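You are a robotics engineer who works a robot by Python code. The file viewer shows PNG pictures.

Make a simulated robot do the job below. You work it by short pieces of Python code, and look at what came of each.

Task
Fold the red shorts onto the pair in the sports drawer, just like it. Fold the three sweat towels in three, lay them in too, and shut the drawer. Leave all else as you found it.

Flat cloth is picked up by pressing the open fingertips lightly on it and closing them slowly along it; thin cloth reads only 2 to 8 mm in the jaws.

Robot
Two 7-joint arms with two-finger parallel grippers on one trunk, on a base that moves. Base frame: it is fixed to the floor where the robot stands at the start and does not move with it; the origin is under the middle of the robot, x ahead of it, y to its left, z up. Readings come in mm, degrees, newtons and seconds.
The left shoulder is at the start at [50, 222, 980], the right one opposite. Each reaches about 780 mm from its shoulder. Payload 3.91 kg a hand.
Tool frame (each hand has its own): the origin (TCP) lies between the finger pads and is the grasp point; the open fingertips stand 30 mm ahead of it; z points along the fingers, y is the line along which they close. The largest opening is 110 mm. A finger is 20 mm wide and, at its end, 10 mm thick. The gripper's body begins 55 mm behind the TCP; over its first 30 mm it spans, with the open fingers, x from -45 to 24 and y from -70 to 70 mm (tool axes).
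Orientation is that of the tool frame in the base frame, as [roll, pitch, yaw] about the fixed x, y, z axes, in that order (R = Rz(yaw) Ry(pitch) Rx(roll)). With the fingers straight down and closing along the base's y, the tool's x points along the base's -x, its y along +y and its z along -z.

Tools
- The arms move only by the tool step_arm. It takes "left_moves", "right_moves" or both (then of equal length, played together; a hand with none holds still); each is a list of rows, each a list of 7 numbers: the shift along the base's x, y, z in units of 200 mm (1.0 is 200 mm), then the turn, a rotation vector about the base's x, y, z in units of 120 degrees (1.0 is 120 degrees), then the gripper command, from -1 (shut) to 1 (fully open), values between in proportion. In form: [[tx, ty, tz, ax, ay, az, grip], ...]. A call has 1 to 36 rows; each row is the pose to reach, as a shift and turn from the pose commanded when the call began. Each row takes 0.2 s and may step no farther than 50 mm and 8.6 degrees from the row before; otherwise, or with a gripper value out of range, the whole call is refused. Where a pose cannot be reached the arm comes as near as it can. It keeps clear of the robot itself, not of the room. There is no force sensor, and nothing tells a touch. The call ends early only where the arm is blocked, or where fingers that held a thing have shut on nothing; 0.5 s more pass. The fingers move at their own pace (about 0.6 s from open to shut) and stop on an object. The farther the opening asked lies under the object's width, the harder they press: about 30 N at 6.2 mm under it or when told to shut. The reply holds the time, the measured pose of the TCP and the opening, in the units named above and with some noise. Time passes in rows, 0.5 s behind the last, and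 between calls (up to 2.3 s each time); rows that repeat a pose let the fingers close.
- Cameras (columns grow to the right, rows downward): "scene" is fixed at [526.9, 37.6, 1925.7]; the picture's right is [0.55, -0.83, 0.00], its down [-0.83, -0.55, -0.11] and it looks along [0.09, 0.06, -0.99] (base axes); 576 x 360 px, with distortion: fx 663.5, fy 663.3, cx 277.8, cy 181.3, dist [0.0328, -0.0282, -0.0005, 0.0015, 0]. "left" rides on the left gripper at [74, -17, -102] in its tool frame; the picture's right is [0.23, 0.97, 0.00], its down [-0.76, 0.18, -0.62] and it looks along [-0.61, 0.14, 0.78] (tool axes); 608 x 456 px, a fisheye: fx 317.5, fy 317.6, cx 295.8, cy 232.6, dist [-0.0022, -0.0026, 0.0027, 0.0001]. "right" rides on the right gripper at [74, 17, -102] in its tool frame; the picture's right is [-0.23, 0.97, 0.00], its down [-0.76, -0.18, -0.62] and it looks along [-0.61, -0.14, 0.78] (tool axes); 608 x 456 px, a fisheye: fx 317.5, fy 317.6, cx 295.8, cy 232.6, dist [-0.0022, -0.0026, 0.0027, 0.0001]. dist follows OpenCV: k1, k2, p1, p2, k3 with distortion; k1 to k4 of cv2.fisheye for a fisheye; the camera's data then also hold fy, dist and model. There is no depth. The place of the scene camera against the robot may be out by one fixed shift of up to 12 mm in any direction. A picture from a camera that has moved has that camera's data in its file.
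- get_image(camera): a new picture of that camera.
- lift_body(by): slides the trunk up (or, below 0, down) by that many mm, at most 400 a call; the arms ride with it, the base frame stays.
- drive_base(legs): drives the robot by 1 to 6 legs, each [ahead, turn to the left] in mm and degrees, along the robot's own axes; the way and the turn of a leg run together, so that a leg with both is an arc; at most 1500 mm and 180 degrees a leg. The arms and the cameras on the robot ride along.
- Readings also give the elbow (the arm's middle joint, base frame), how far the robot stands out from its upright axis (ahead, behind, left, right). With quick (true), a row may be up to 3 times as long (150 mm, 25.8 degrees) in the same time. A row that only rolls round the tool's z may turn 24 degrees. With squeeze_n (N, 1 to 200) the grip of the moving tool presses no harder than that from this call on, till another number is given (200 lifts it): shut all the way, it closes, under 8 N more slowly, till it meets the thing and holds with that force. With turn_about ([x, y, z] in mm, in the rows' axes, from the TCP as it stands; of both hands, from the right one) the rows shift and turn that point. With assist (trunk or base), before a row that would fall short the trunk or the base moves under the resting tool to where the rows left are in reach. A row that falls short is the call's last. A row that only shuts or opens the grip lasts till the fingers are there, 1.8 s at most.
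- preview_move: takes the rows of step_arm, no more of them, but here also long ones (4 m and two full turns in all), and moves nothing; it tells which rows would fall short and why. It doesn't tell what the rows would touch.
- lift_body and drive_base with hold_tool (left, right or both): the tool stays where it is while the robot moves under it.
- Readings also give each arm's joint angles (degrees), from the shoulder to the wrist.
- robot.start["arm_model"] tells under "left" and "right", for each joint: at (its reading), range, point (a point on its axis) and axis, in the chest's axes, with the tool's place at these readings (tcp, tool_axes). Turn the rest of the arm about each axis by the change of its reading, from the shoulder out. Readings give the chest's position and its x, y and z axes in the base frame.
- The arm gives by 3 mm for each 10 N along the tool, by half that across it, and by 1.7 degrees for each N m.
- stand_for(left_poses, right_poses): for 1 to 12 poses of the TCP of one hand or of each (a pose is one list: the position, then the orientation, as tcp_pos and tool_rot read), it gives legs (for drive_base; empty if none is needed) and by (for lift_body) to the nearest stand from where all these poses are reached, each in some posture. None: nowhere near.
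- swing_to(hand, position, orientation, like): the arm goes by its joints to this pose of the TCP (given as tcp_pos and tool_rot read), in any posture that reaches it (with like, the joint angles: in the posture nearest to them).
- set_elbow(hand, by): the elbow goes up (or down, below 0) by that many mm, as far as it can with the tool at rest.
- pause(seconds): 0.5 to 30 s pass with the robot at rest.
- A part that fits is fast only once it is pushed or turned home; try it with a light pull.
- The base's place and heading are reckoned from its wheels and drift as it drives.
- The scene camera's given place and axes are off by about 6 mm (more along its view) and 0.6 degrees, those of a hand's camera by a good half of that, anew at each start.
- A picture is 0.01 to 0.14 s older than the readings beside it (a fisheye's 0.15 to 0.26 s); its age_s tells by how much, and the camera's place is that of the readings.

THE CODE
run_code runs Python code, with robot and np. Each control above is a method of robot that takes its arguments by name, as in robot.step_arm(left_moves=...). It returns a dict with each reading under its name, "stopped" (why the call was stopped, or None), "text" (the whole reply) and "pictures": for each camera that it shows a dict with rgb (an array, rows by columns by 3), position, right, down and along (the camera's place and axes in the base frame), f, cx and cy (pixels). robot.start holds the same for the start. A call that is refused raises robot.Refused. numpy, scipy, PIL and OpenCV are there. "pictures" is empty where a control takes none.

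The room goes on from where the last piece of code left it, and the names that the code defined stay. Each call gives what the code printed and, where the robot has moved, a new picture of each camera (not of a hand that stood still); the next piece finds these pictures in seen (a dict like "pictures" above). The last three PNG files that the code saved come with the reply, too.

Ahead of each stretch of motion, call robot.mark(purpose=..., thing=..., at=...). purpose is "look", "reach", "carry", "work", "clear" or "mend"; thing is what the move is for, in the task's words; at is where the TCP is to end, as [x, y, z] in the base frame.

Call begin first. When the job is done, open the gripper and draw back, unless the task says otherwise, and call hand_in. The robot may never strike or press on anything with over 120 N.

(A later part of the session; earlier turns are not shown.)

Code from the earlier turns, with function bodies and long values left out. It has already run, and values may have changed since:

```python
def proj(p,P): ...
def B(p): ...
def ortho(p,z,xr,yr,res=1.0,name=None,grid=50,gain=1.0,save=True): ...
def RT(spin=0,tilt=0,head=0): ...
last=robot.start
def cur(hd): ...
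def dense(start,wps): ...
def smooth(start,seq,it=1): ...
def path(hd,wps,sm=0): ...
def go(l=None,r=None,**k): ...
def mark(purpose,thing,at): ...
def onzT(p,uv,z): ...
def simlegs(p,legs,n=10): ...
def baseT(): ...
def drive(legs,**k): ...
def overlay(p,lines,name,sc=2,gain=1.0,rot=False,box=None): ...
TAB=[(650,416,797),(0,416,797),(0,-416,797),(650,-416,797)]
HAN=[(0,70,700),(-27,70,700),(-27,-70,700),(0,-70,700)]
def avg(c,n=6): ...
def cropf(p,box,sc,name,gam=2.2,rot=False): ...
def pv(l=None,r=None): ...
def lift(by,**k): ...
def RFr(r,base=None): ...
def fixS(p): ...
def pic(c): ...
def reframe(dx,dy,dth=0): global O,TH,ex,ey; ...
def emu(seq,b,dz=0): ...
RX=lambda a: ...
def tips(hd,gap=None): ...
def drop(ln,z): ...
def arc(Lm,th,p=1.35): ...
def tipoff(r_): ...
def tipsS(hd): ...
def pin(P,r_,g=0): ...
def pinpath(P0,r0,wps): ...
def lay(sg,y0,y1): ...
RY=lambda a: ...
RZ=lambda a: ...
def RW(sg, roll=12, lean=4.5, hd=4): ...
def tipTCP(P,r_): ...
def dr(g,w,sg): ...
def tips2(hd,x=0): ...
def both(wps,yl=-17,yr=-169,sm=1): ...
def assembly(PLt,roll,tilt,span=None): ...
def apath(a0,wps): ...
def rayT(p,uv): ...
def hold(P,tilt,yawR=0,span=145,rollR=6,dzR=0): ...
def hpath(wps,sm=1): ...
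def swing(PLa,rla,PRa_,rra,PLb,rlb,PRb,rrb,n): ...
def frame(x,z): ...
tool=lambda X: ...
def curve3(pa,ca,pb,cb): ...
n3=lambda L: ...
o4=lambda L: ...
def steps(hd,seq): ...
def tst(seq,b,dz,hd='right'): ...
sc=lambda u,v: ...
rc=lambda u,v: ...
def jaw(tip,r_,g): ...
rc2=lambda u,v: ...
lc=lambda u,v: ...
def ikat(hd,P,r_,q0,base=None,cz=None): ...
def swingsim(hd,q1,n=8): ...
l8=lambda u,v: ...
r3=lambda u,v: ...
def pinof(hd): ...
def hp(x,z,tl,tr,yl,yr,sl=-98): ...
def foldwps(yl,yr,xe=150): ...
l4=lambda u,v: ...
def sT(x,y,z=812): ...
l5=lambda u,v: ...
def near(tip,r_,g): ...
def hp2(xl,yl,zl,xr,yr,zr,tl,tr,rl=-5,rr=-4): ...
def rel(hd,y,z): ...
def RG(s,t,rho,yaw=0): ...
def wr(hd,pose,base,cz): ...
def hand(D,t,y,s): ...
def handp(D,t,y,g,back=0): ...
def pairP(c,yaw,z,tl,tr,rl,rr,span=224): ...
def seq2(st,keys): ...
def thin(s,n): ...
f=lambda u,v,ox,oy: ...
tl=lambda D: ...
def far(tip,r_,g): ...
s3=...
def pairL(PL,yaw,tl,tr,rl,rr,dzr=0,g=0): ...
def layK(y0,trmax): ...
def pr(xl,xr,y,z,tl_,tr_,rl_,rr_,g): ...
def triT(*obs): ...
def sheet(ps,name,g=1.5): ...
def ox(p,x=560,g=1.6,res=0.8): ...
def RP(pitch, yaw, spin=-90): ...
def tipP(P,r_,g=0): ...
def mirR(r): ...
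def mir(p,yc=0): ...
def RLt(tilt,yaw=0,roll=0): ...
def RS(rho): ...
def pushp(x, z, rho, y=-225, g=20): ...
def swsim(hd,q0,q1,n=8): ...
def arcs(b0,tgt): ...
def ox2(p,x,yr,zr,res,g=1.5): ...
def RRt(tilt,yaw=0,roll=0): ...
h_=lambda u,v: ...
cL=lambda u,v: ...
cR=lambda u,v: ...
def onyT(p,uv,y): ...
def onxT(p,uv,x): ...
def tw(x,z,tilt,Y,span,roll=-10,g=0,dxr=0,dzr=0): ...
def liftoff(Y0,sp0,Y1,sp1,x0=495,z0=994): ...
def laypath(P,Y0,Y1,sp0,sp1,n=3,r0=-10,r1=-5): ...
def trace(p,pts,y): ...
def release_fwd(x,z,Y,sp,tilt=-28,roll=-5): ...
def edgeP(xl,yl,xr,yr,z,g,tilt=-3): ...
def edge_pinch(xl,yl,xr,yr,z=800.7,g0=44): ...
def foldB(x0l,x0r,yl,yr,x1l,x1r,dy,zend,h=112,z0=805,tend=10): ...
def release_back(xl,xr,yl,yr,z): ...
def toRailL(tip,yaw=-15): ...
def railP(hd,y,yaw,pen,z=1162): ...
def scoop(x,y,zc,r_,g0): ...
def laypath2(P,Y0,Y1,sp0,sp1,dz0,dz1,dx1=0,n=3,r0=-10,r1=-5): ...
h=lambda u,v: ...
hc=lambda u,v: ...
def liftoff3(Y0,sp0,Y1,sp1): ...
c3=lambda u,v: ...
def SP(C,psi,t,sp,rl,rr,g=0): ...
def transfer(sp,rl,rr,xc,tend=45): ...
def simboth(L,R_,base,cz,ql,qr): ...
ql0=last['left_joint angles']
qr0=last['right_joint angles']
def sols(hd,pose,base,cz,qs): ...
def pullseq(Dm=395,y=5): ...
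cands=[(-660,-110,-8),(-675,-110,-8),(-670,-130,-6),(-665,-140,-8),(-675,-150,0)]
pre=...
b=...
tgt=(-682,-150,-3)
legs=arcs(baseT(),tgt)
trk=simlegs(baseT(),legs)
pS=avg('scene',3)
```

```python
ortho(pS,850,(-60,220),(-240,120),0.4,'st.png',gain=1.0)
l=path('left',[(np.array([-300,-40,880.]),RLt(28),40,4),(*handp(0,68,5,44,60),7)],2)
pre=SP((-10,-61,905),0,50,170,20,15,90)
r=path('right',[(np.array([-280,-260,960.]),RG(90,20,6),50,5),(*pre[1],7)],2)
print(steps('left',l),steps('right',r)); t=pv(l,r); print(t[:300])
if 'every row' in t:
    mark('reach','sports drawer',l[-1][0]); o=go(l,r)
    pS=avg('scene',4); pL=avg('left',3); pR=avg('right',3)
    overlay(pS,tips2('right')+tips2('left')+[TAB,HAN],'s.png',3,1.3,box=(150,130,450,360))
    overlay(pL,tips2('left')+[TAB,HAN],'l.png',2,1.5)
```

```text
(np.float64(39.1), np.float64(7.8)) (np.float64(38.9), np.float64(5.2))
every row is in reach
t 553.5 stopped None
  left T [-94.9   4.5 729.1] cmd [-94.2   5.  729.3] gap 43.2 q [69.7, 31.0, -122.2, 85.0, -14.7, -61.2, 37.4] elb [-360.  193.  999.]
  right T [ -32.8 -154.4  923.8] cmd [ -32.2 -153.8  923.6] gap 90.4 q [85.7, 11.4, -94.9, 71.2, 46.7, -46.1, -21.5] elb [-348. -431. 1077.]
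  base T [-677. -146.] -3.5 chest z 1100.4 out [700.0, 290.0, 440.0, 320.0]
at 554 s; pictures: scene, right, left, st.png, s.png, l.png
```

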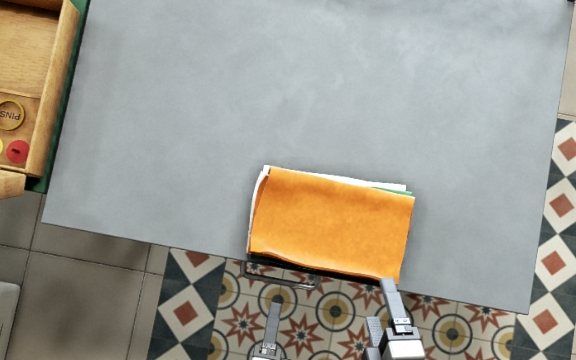

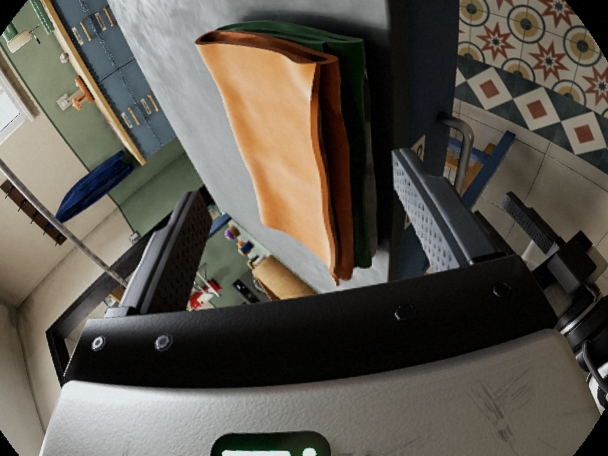

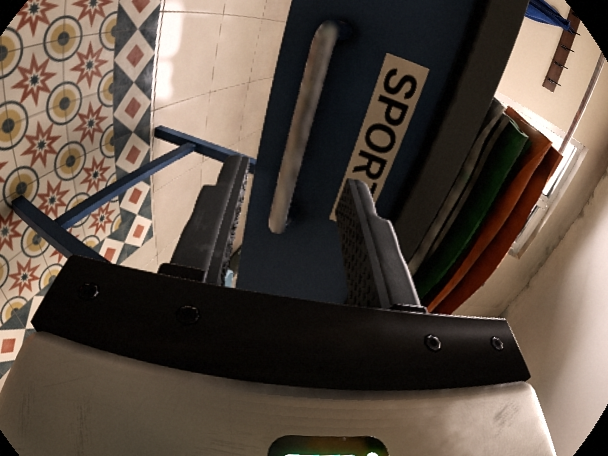

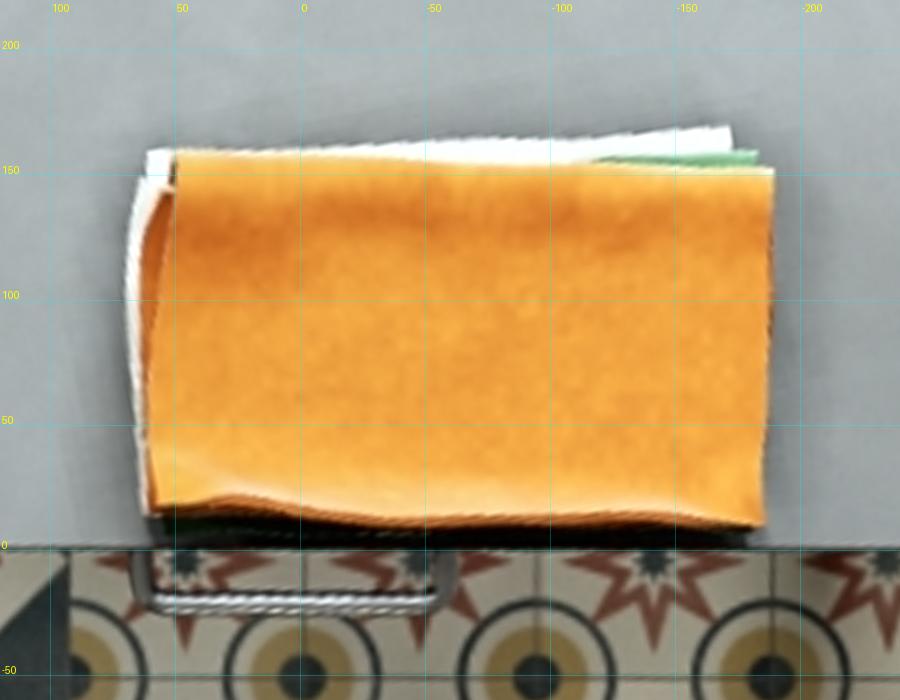

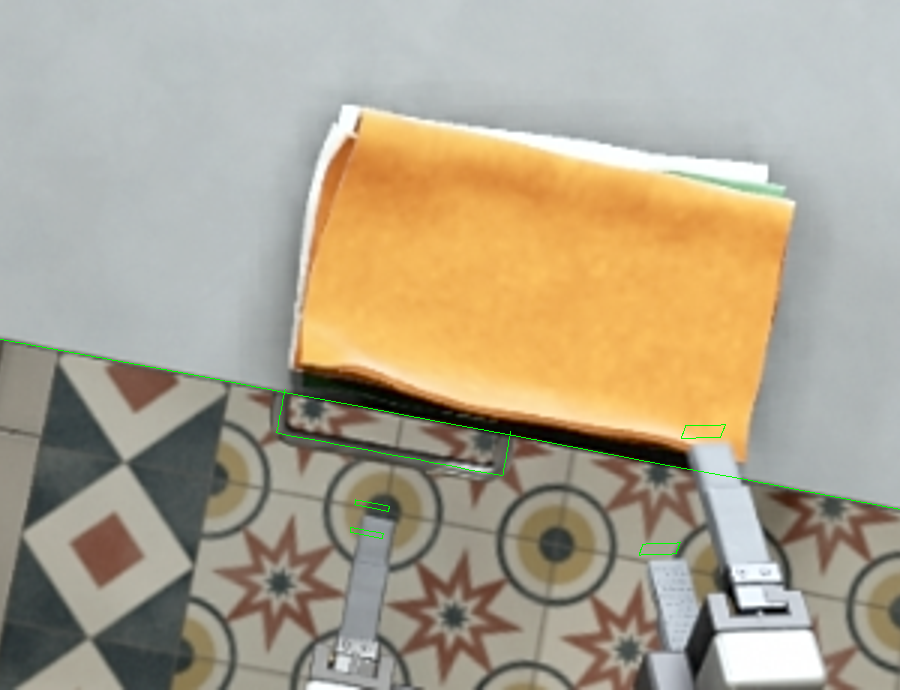

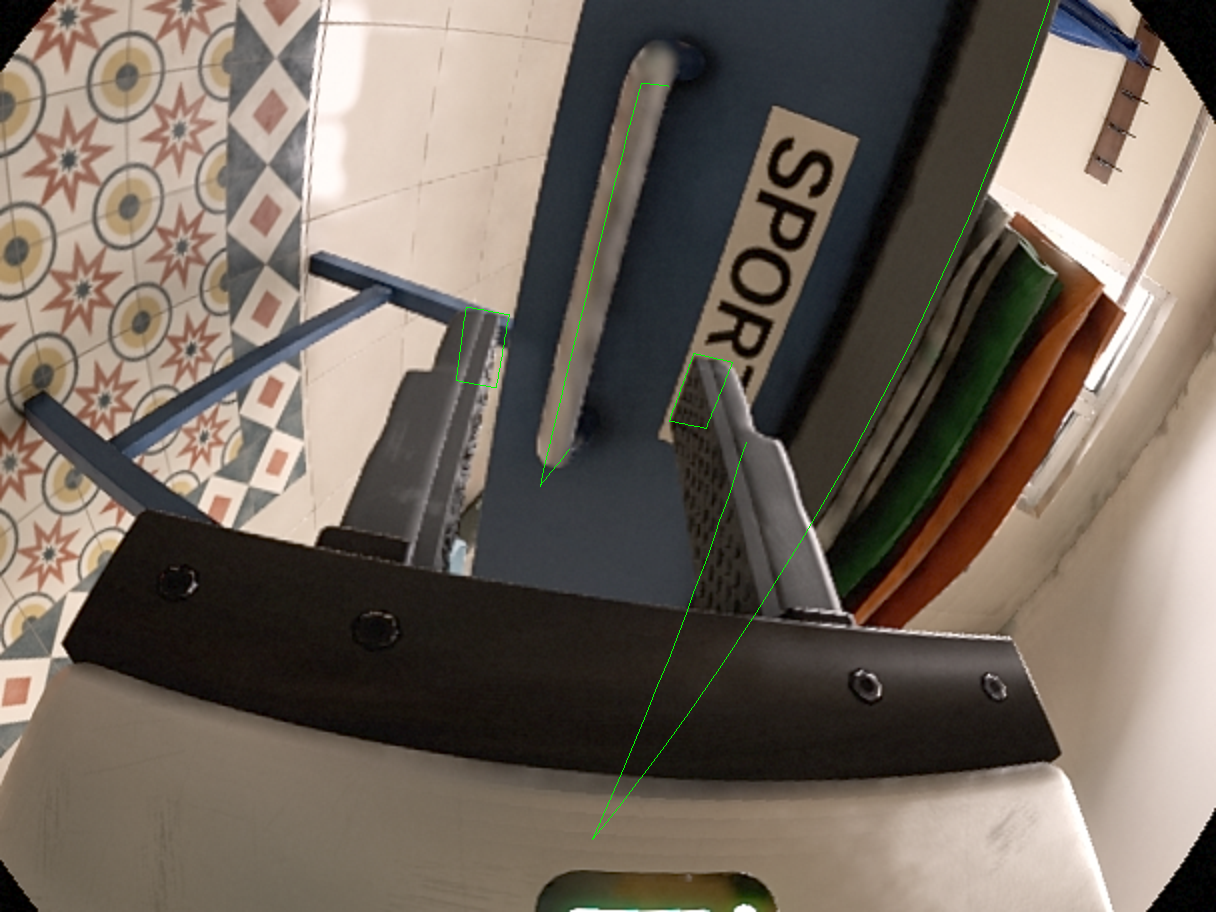

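```python
cs=lambda u,v:(150+(u+.5)/3-.5,130+(v+.5)/3-.5)
cropf(pS,(255,290,300,335),16,'l.png',1.3); cropf(pS,(360,265,420,335),12,'r.png',1.3)
for hd in('left','right'):
    for f_ in tips2(hd):
        print(hd,np.round(np.mean(f_[2:4],0),1),np.round(np.mean(f_[0:2],0),1),proj(pS,B(np.array([np.mean(f_[2:4],0),np.mean(f_[0:2],0)]))).round(1).tolist())
```

```text
left [-54.4   5.  747.8] [-58.1   5.  738.5] [[273.8, 297.1], [273.4, 298.9]]
left [-78.4   5.  688.4] [-74.6   5.  697.7] [[271.5, 308.0], [271.9, 306.3]]
right [ -45.4 -146.   862.9] [ -38.9 -146.   870.5] [[368.7, 314.3], [370.0, 310.7]]
right [  25.4 -146.   947.1] [  18.9 -146.   939.5] [[384.7, 271.3], [383.1, 275.5]]
at 554 s; pictures: l.png, r.png
```

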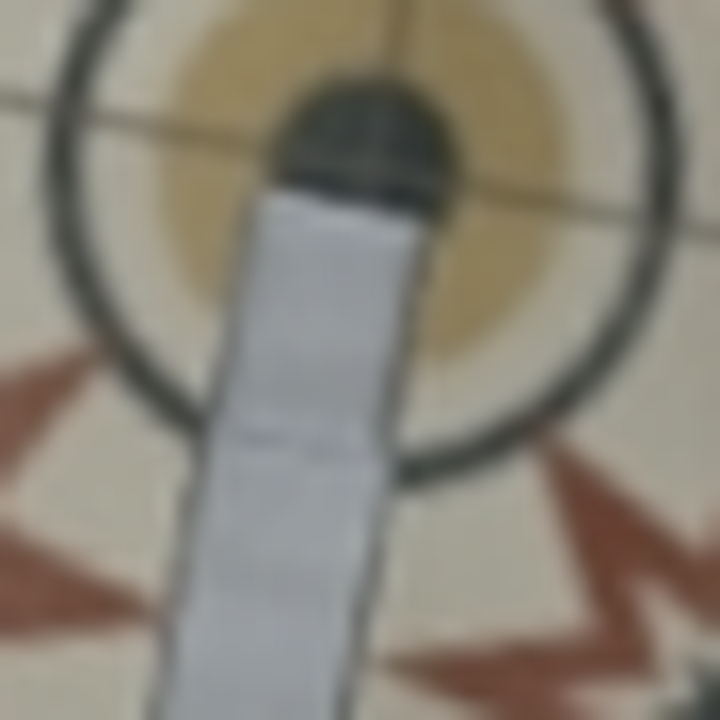

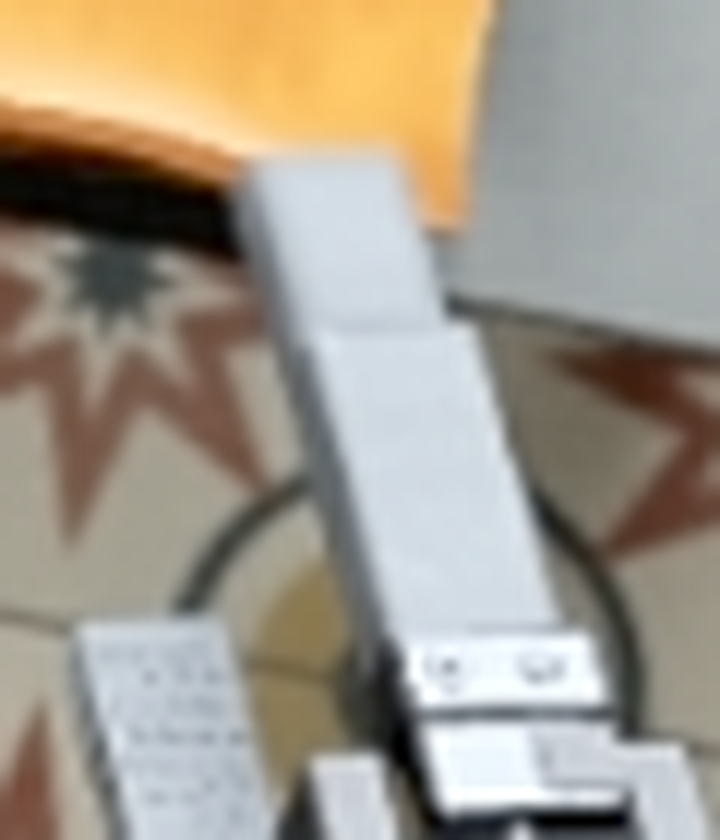

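```python
print(onzT(pS,(275.9,302.2),741)-[-57,5,741], onzT(pS,(386.6,277.0),942)-[20,-146,942], onzT(pS,(372.0,316.2),870.5)-[-38.9,-146,870.5])
# handle ends from the left camera
print(onzT(pL,h(655,55),702) if False else '', [onxT(pL,h(*p),-26.5).round(1) for p in[(655,62),(610,230),(555,452)]],[onxT(pL,h(*p),-20).round(1) for p in[(655,62),(610,230),(555,452)]])
```

```text
[[-5.70916046 -5.34903854  0.        ]] [[-2.25914667 -4.93909761  0.        ]] [[-7.7860503  -4.42685443  0.        ]]
 [array([-26.5,  76.5, 702. ]), array([-26.5,  27. , 702. ]), array([-26.5, -53.5, 702.4])] [array([-20. ,  76.4, 700.1]), array([-20. ,  25. , 700.1]), array([-20. , -58.6, 700.6])]
at 554 s; pictures: none, as the robot has not moved
```

```python
reframe(5.5,6)
print(baseT(),cur('left')[0].round(1))
g1=path('left',[(*handp(0,68,5,44,22),1),(*handp(0,68,5,44,0),1),(*handp(0,68,5,32,0),1)])
Dm=395; Ds=Dm*(0.6*(0.5-0.5*np.cos(np.pi*np.linspace(0,1,15)[1:]))+0.4*np.linspace(0,1,15)[1:])
pl_=[handp(D,np.interp(D,[0,Dm],[68,34]),5,32,0) for D in Ds]
print(steps('left',g1+pl_),pv(g1+pl_,None)[:300])
mark('reach','sports drawer',g1[-1][0]); o=go(g1)
pL=avg('left',2); overlay(pL,tips2('left')+[TAB,HAN],'l.png',2,1.8)
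```

```text
(np.float64(-682.8885770498093), np.float64(-151.7587636902492), np.float64(-3.4835595490393807)) [-99.7  -1.  729.3]
(np.float64(43.6), np.float64(3.2)) every row is in reach
t 554.8 stopped None
  left T [-39.6   4.  707.4] cmd [-38.6   5.  706.9] gap 32.4 q [67.3, 23.2, -121.9, 63.7, -14.8, -48.1, 41.9] elb [-357.  150.  983.]
  right T [ -38.4 -160.6  923.7] cmd [ -37.7 -159.8  923.6] gap 90.4 q [85.6, 11.4, -94.9, 71.2, 46.6, -46.1, -21.4] elb [-353. -437. 1077.]
  base T [-683. -152.] -3.5 chest z 1101.0 out [700.0, 290.0, 400.0, 320.0]
at 555 s; pictures: scene, left, l.png
```

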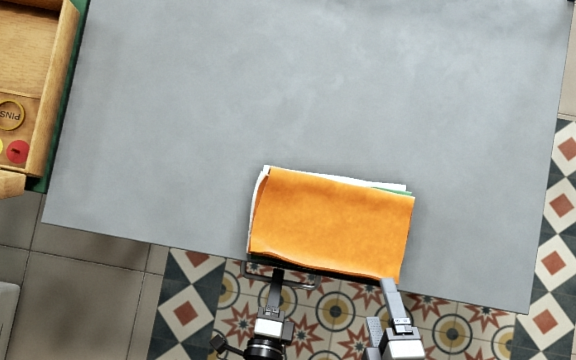

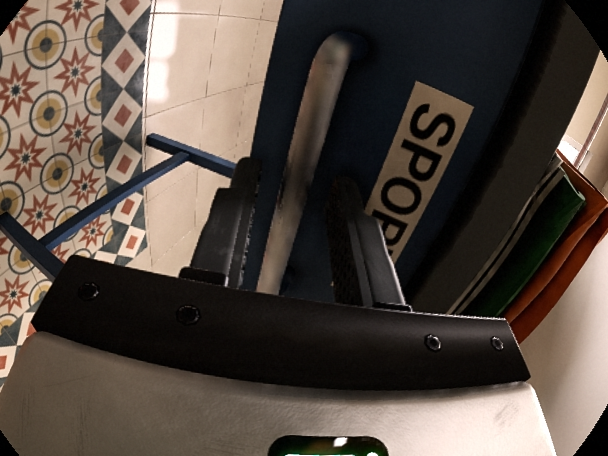

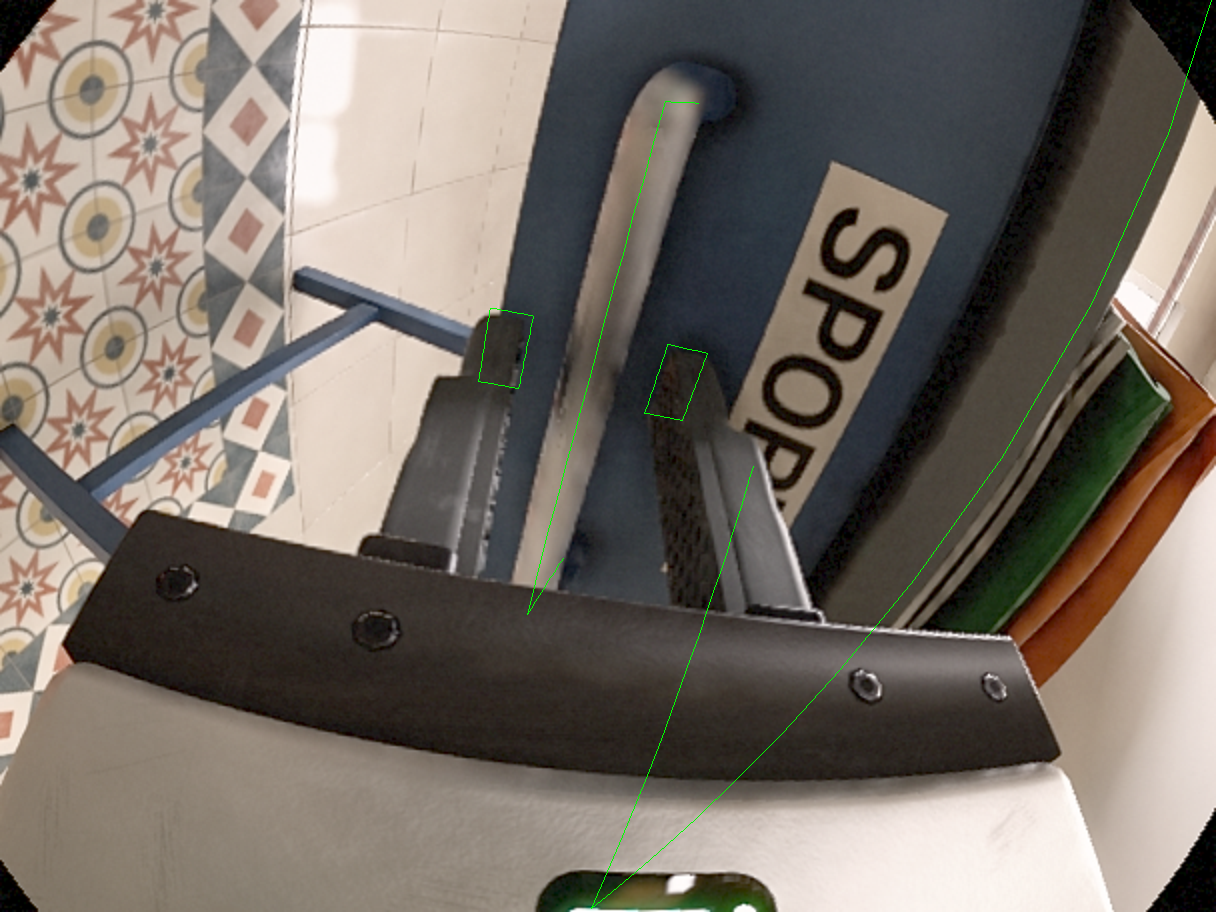

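```python
g2=[handp(0,68,5,0,0)]
mark('work','sports drawer',handp(Dm,34,5,0,0)[0]); o=go(g2)
if 7<o['left_finger_gap']<16:
    pl_=[handp(D,np.interp(D,[0,Dm],[68,34]),5,0,0) for D in Ds]
    o=go(pl_)
pS=avg('scene',3); pL=avg('left',2); pR=avg('right',2)
```

```text
t 555.4 stopped None
  left T [-40.1   4.1 706.3] cmd [-38.6   5.  706.9] gap 11.5 q [67.3, 23.2, -121.9, 63.7, -14.8, -48.0, 41.9] elb [-357.  150.  983.]
  right T [ -38.4 -160.6  923.7] cmd [ -37.7 -159.8  923.6] gap 90.4 q [85.6, 11.4, -94.9, 71.2, 46.6, -46.1, -21.4] elb [-353. -437. 1077.]
  base T [-683. -152.] -3.5 chest z 1100.9 out [700.0, 290.0, 400.0, 320.0]
t 558.6 stopped None
  left T [-420.8    4.1  715.8] cmd [-428.8    5.   712.8] gap 11.9 q [52.6, 47.6, -124.2, 136.7, -8.5, -89.6, 26.2] elb [-442.  262.  963.]
  right T [ -38.1 -160.7  923.2] cmd [ -37.7 -159.8  923.6] gap 90.4 q [85.6, 11.4, -94.9, 71.2, 46.6, -46.1, -21.4] elb [-353. -437. 1077.]
  base T [-683. -152.] -3.5 chest z 1100.7 out [700.0, 290.0, 500.0, 320.0]
at 559 s; pictures: scene, left
```

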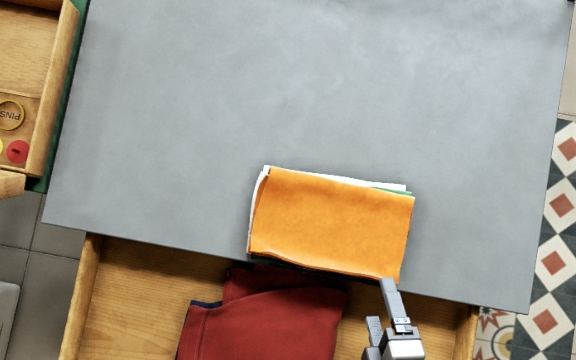

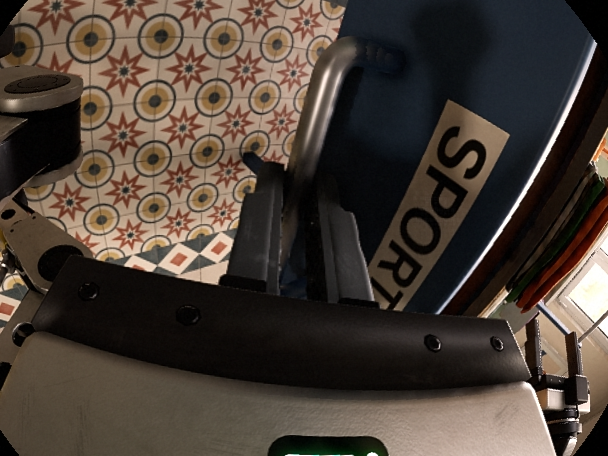

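```python
rLs=RG(-90,60,20); rRs=RG(90,60,15); yLs,yRs=32,-138
def FP(x,z,g,dzl=0,dzr=0): return far((x,yLs,z+dzl),rLs,g),far((x,yRs,z+dzr),rRs,g)
hovL,hovR=FP(28,886,110)
ret=[s for s in s3[:7]]
print([(np.degrees((s[1]*RT(-90,0,0).inv()).as_rotvec())).round(0).tolist() for s in ret])
l2=smooth(ret[-1],dense(ret[-1],[(np.array([-250,-40,868.]),RG(-90,22,6),75,3),(*hovL,7)]),2)
r2=path('right',[(*hovR,len(l2))])
hold=[cur('right')]*len(ret)
print(steps('left',ret+l2),steps('right',hold+r2)); t=pv(ret+l2,hold+r2); print(t[:400])
w,cl,out=simboth(ret+l2,hold+r2,baseT(),1101,last['left_joint angles'],last['right_joint angles']); print(w,cl)
```

```text
[[0.0, -34.0, 0.0], [0.0, -33.0, 0.0], [0.0, -28.0, 0.0], [0.0, -20.0, 0.0], [0.0, -13.0, 0.0], [0.0, -11.0, 0.0], [0.0, -13.0, 0.0]]
(np.float64(46.8), np.float64(8.0)) (np.float64(7.3), np.float64(1.0))
every row is in reach
0 145
at 559 s; pictures: scene
```

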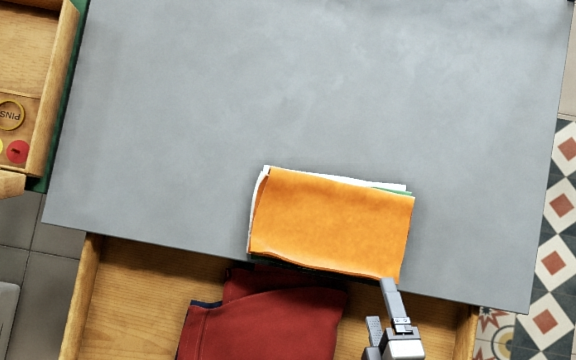

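```python
mark('clear','sports drawer',ret[-1][0]); o=go(ret)
if not o['stopped']:
    mark('reach','three sweat towels',hovL[0]); o=go(l2,r2)
pS=avg('scene',3); pL=avg('left',3); pR=avg('right',3)
overlay(pL,tips2('left')+[TAB,[(0,100,778),(0,-100,778)],[(75,yLs,845)],[(75,66,845)]],'l.png',2,1.4)
overlay(pR,tips2('right')+[TAB,[(0,0,778),(0,-250,778)],[(75,yRs,845)],[(75,-188,845)]],'r.png',2,1.6)
overlay(pS,tips2('right')+tips2('left')+[TAB],'s.png',3,1.3,box=(150,130,500,360))
```

```text
t 561.1 stopped None
  left T [-364.6  -75.2  847.3] cmd [-364.  -75.  848.] gap 45.7 q [73.5, 36.9, -90.9, 135.1, 60.2, -94.1, 10.9] elb [-368.  211. 1030.]
  right T [ -38.4 -160.7  923.7] cmd [ -37.7 -159.8  923.6] gap 90.4 q [85.6, 11.4, -94.9, 71.2, 46.6, -46.1, -21.4] elb [-353. -437. 1077.]
  base T [-683. -152.] -3.5 chest z 1100.8 out [700.0, 290.0, 440.0, 320.0]
t 563.7 stopped None
  left T [-24.   21.9 852. ] cmd [-23.9  21.7 852.5] gap 109.8 q [76.1, 28.4, -99.3, 78.4, 15.3, -72.2, -0.3] elb [-347.  172. 1033.]
  right T [ -25.3 -145.7  853.4] cmd [ -24.6 -145.8  852.9] gap 110.2 q [74.1, 6.6, -95.6, 62.9, 19.3, -37.9, -7.4] elb [-360. -412. 1018.]
  base T [-683. -152.] -3.5 chest z 1101.1 out [710.0, 290.0, 410.0, 300.0]
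at 564 s; pictures: scene, right, left, l.png, r.png, s.png
```

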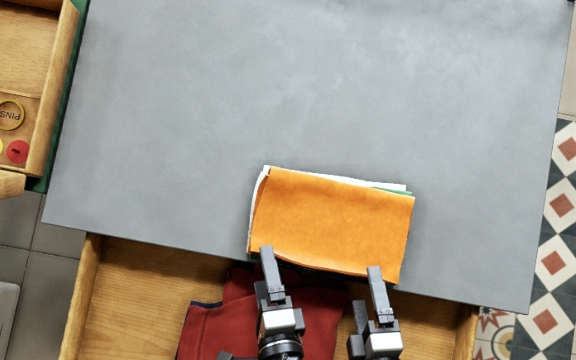

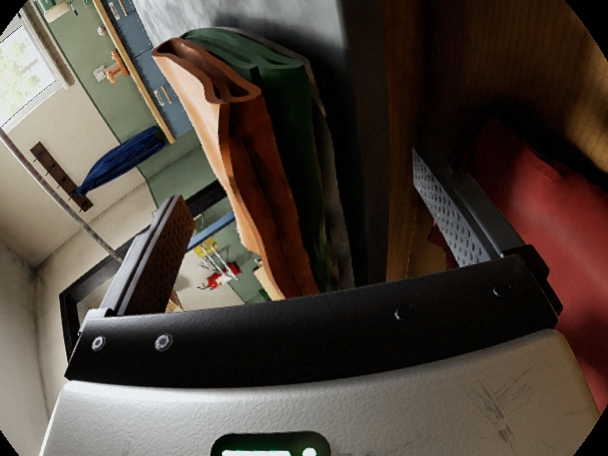

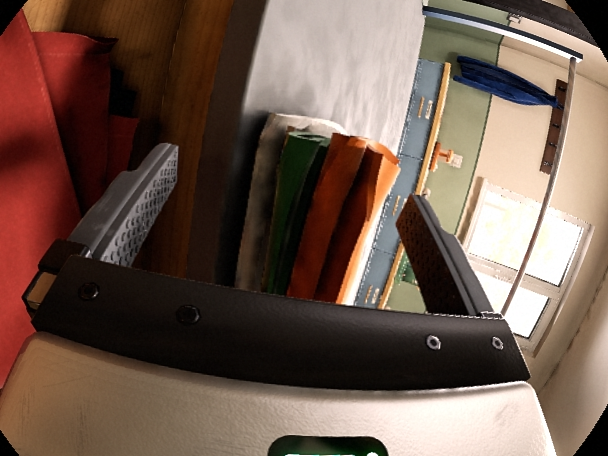

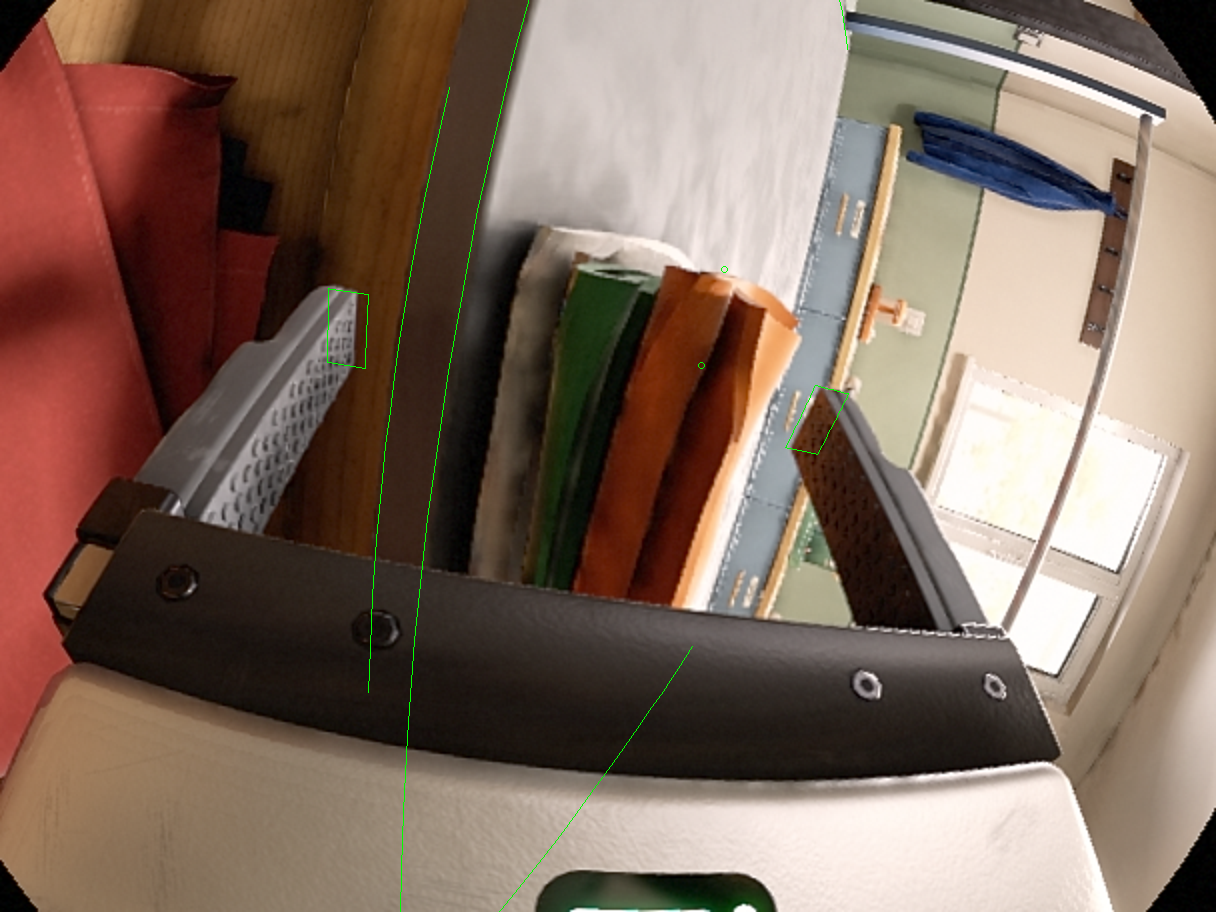

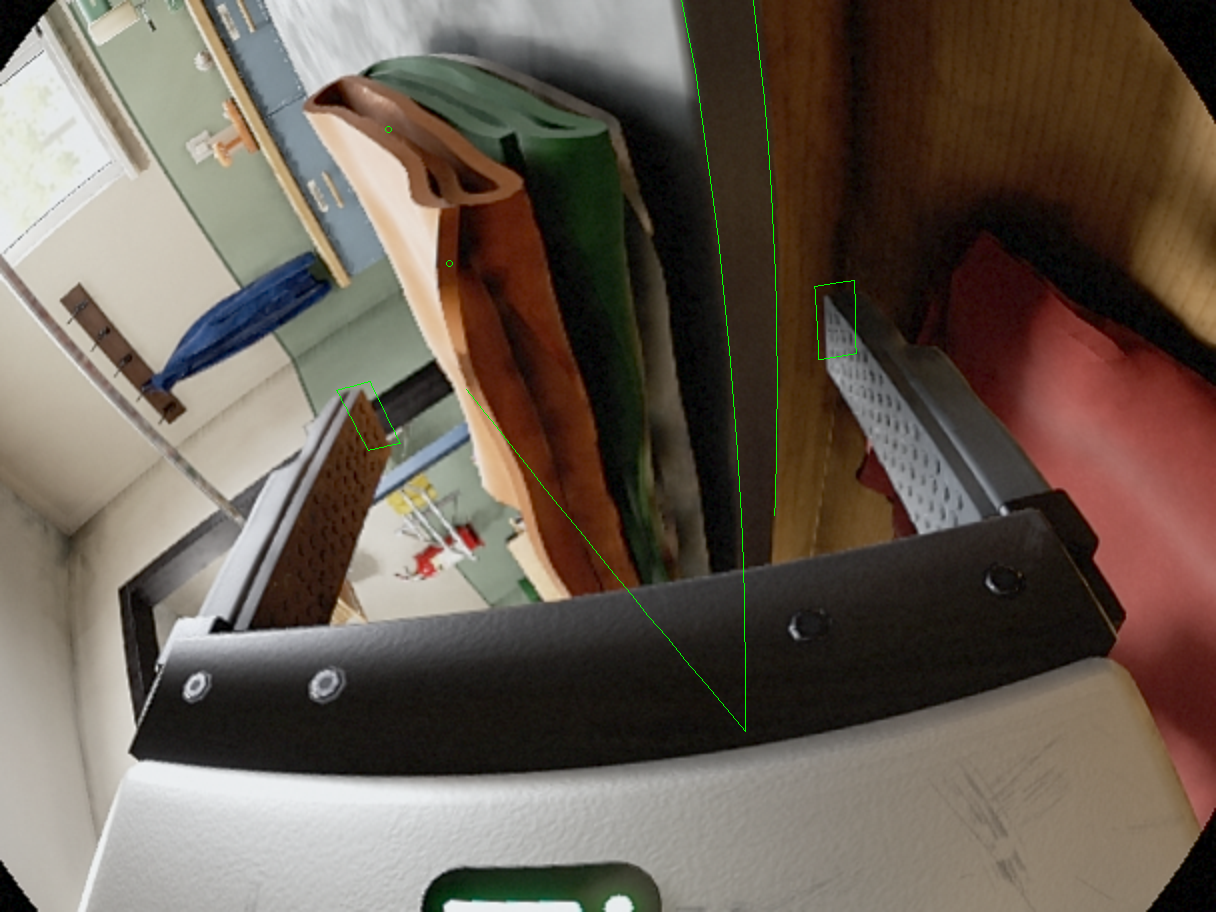

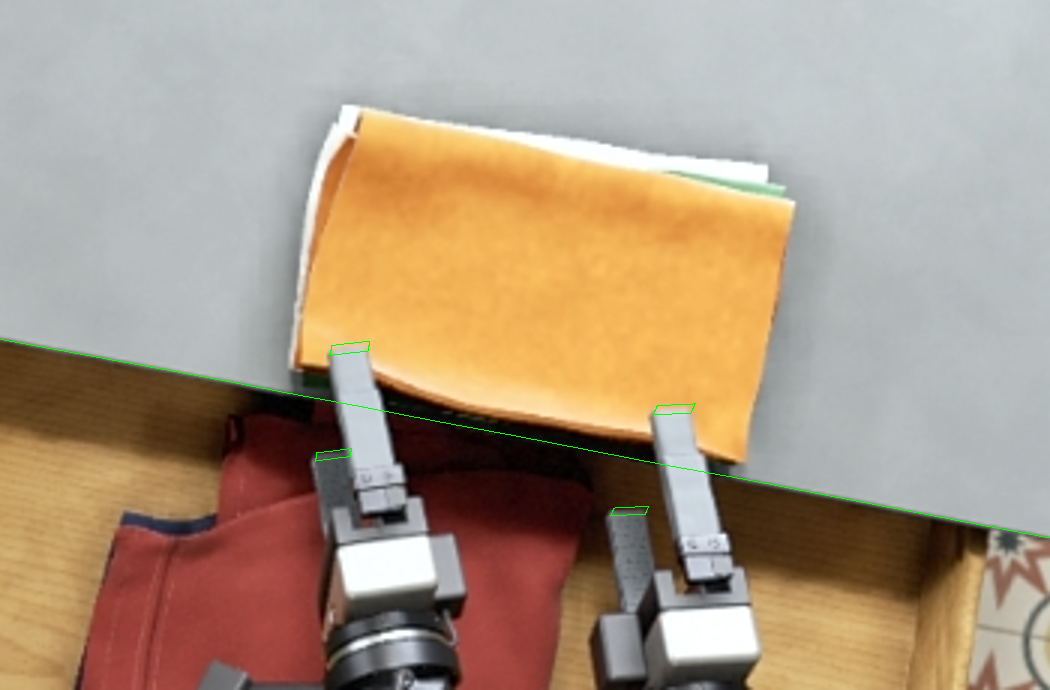

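```python
print('top R',[onyT(pR,h(*p),-186)[[0,2]].round(0).tolist() for p in [(440,207),(412,198),(408,170),(385,143),(350,120),(305,108)]])
print('layers R',[onyT(pR,h(*p),-186)[[0,2]].round(0).tolist() for p in [(522,185),(607,130),(505,135),(400,58),(365,72)]])
print('front L',[onxT(pL,h(*p),16)[[1,2]].round(0).tolist() for p in [(545,228),(590,265),(668,268),(765,308),(735,440),(715,500)]])
print('back wall',[onzT(pL,h(*p),678).round(0) for p in[(355,60),(330,230)]],[onzT(pR,h(*p),678).round(0) for p in[(826,440),(812,550)]])
print('shorts far',[onzT(pL,h(*p),700).round(0) for p in[(235,77),(278,237),(258,335)]])
```

```text
top R [[16.0, 853.0], [27.0, 855.0], [43.0, 851.0], [71.0, 848.0], [113.0, 848.0], [168.0, 855.0]]
layers R [[7.0, 838.0], [12.0, 813.0], [34.0, 828.0], [169.0, 810.0], [175.0, 825.0]]
front L [[65.0, 809.0], [57.0, 825.0], [60.0, 846.0], [57.0, 872.0], [23.0, 873.0], [7.0, 872.0]]
back wall [array([[ 48., 130., 678.]]), array([[ 55.,  54., 678.]])] [array([[ 55.,  88., 678.]]), array([[ 53., 239., 678.]])]
shorts far [array([[-22., 103., 700.]]), array([[ 10.,  50., 700.]]), array([[  6.,  13., 700.]])]
at 564 s; pictures: none, as the robot has not moved
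```

```python
K=[FP(46,874,110),FP(64,860,110),FP(74,847,110),FP(75,838,110)]
l=[k[0] for k in K]; r=[k[1] for k in K]; t=pv(l,r); print(t[:300])
if 'every row' in t:
    mark('reach','three sweat towels',l[-1][0]); o=go(l,r)
pS=avg('scene',3); pL=avg('left',3); pR=avg('right',3)
overlay(pL,tips2('left'),'l.png',2,1.4,box=(100,0,500,330))
overlay(pR,tips2('right'),'r.png',2,1.6,box=(100,0,500,330))
```

```text
every row is in reach
t 565.7 stopped None
  left T [ 22.   21.5 804.6] cmd [ 23.1  21.7 804.5] gap 110.2 q [71.1, 18.4, -98.9, 54.8, 13.4, -59.0, -0.9] elb [-340.  122. 1005.]
  right T [  22.1 -145.9  804.3] cmd [  22.4 -145.8  804.9] gap 110.2 q [69.5, -8.6, -97.8, 27.3, 27.7, -18.1, -17.4] elb [-369. -333.  997.]
  base T [-683. -152.] -3.5 chest z 1101.1 out [760.0, 290.0, 360.0, 290.0]
at 566 s; pictures: scene, right, left, l.png, r.png
```

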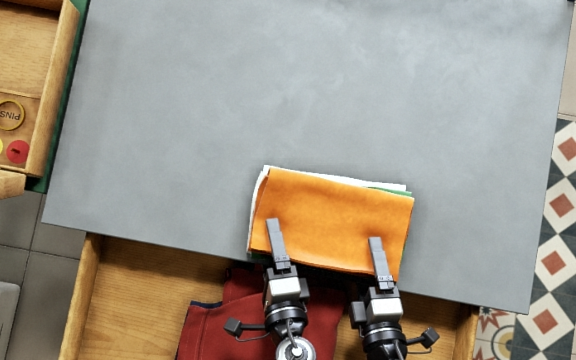

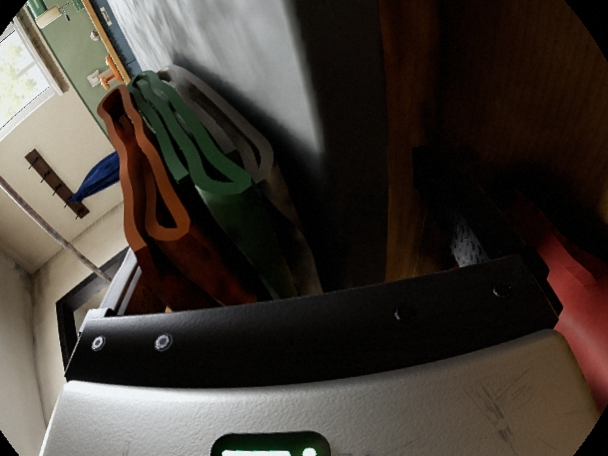

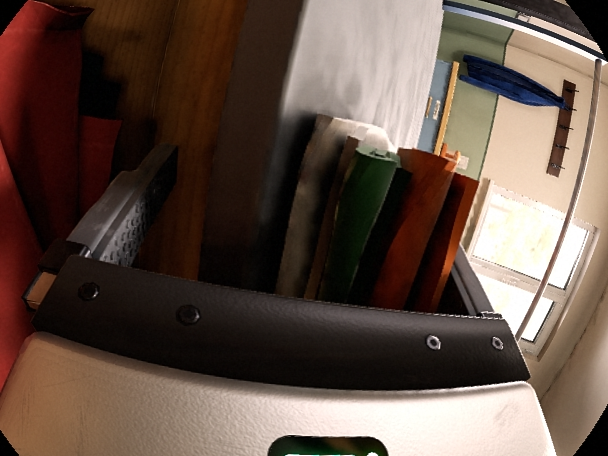

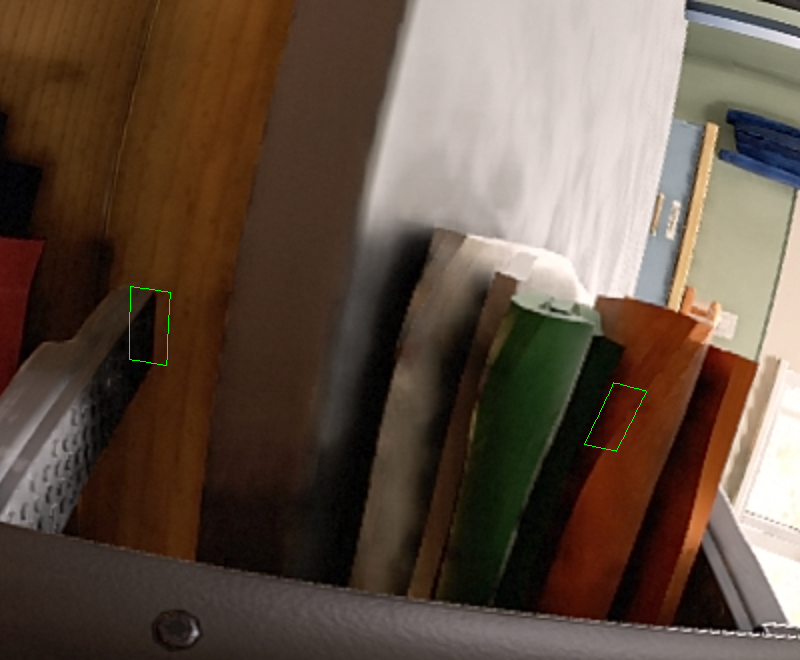

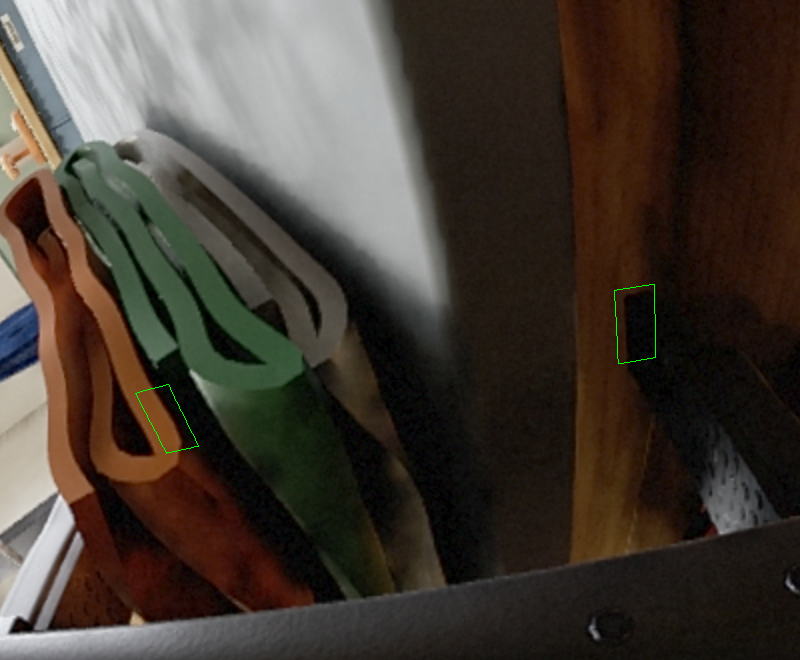

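```python
pS0=pS
K=[FP(75,833,110),FP(71,833,110),FP(62,833,108),FP(52,833,104)]
l=[k[0] for k in K]; r=[k[1] for k in K]
mark('work','three sweat towels',l[-1][0]); o=go(l,r)
pS=avg('scene',3); pL=avg('left',3); pR=avg('right',3)
ortho(pS,840,(-80,200),(-240,120),0.4,'s.png',gain=1.0)
overlay(pL,tips2('left'),'l.png',2,1.4,box=(100,0,560,330))
overlay(pR,tips2('right'),'r.png',2,1.6,box=(60,0,500,330))
```

```text
t 567.1 stopped None
  left T [  1.1  21.1 802.6] cmd [  1.6  21.7 802.1] gap 104.8 q [71.6, 21.7, -101.3, 63.0, 12.2, -63.2, 2.8] elb [-344.  139. 1008.]
  right T [   1.7 -145.8  802.8] cmd [   0.9 -145.8  802.5] gap 104.4 q [68.5, -2.0, -95.4, 41.9, 16.5, -25.6, -8.9] elb [-368. -367.  991.]
  base T [-683. -152.] -3.5 chest z 1101.3 out [740.0, 290.0, 380.0, 290.0]
at 567 s; pictures: scene, right, left, s.png, l.png, r.png
```

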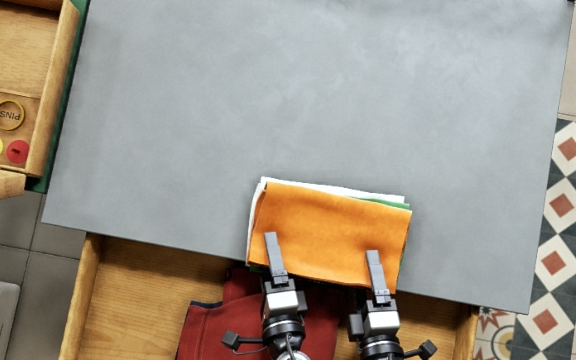

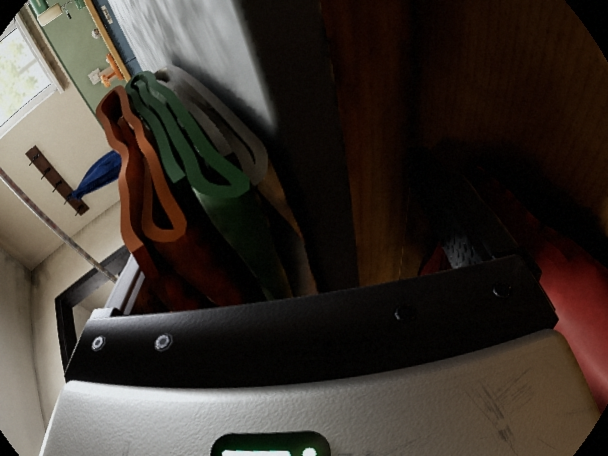

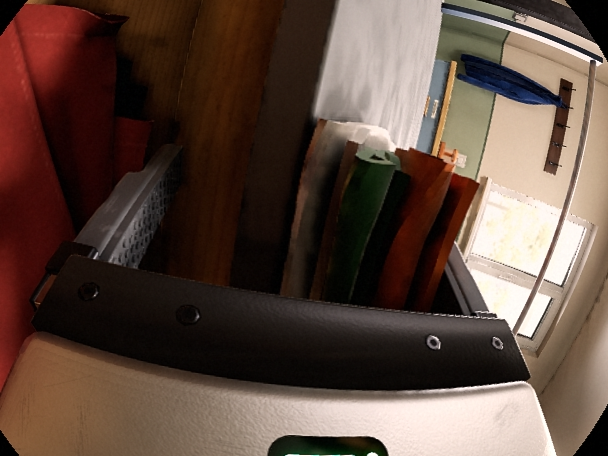

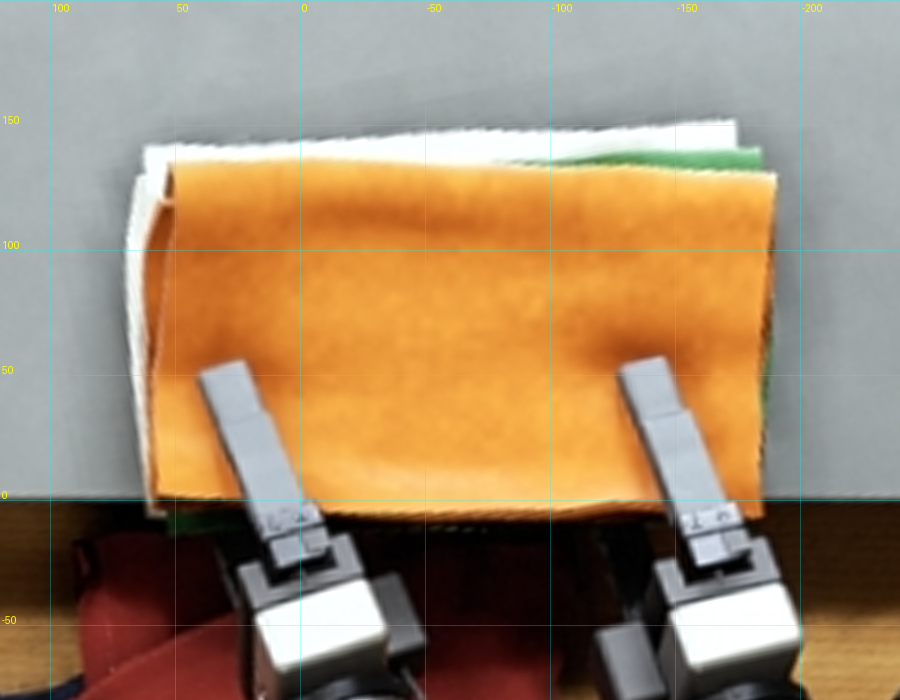

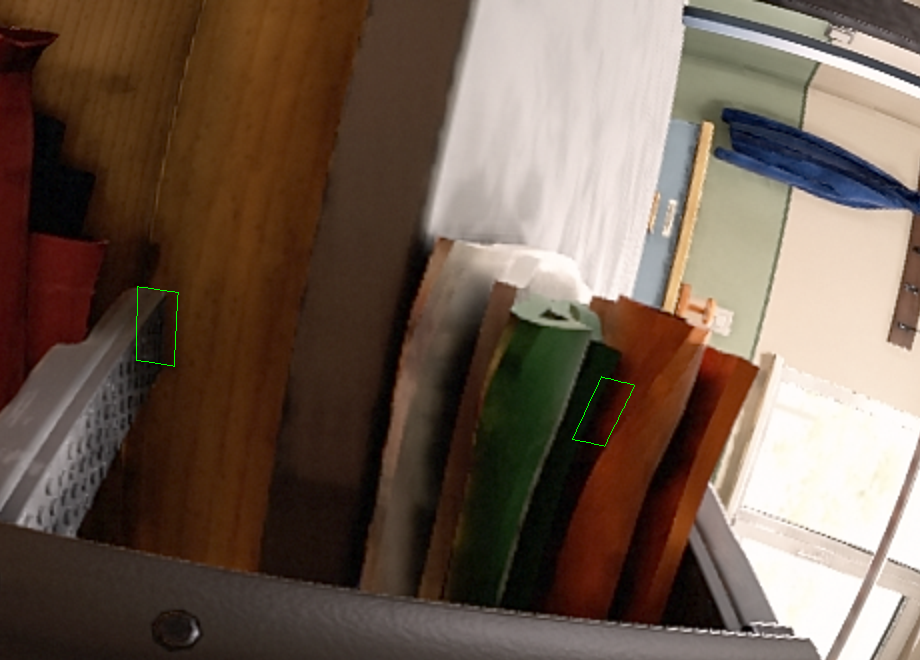

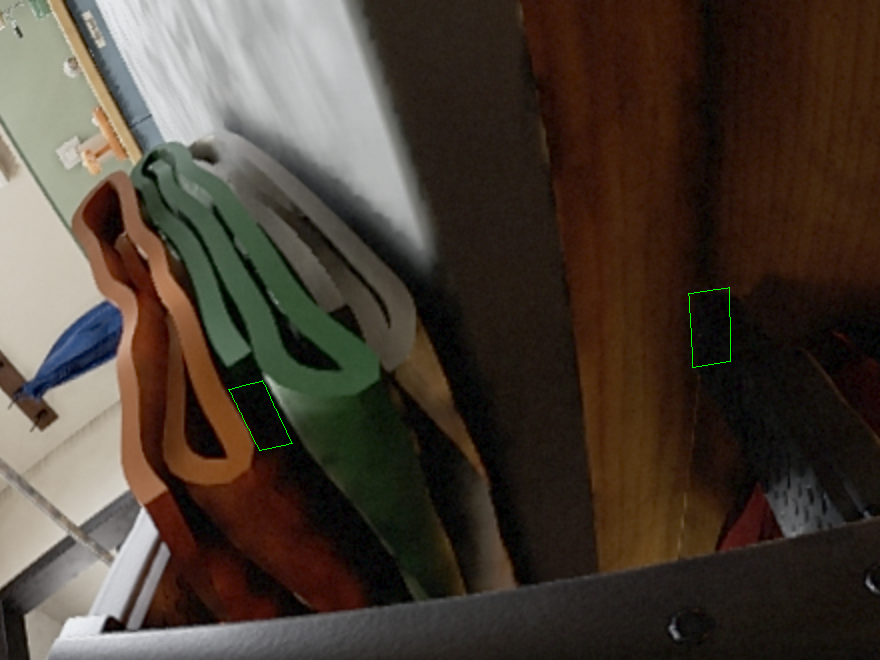

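```python
K=[FP(42,833,100),FP(30,833,94),FP(19,833,86),FP(11,833,76),FP(9,833,64),FP(9,833,53),FP(9,833,44),FP(9,833.5,37)]
l=[k[0] for k in K]; r=[k[1] for k in K]
mark('work','three sweat towels',l[-1][0]); o=go(l,r)
pS=avg('scene',3); pL=avg('left',3); pR=avg('right',3)
ortho(pS,840,(-120,160),(-240,120),0.4,'s.png',gain=1.0)
overlay(pL,tips2('left'),'l.png',2,1.4,box=(100,0,560,330))
overlay(pR,tips2('right'),'r.png',2,1.6,box=(60,0,500,330))
```

```text
t 569.2 stopped None
  left T [-26.   21.2 831.1] cmd [-24.7  21.7 831.6] gap 38.5 q [73.8, 27.6, -100.0, 76.4, 13.1, -70.6, 1.9] elb [-349.  168. 1022.]
  right T [ -26.1 -145.9  831.4] cmd [ -25.3 -145.8  832. ] gap 38.5 q [71.1, 5.6, -95.4, 60.0, 15.0, -35.9, -5.7] elb [-365. -406. 1003.]
  base T [-683. -152.] -3.5 chest z 1101.8 out [700.0, 290.0, 410.0, 300.0]
at 569 s; pictures: scene, right, left, s.png, l.png, r.png
```

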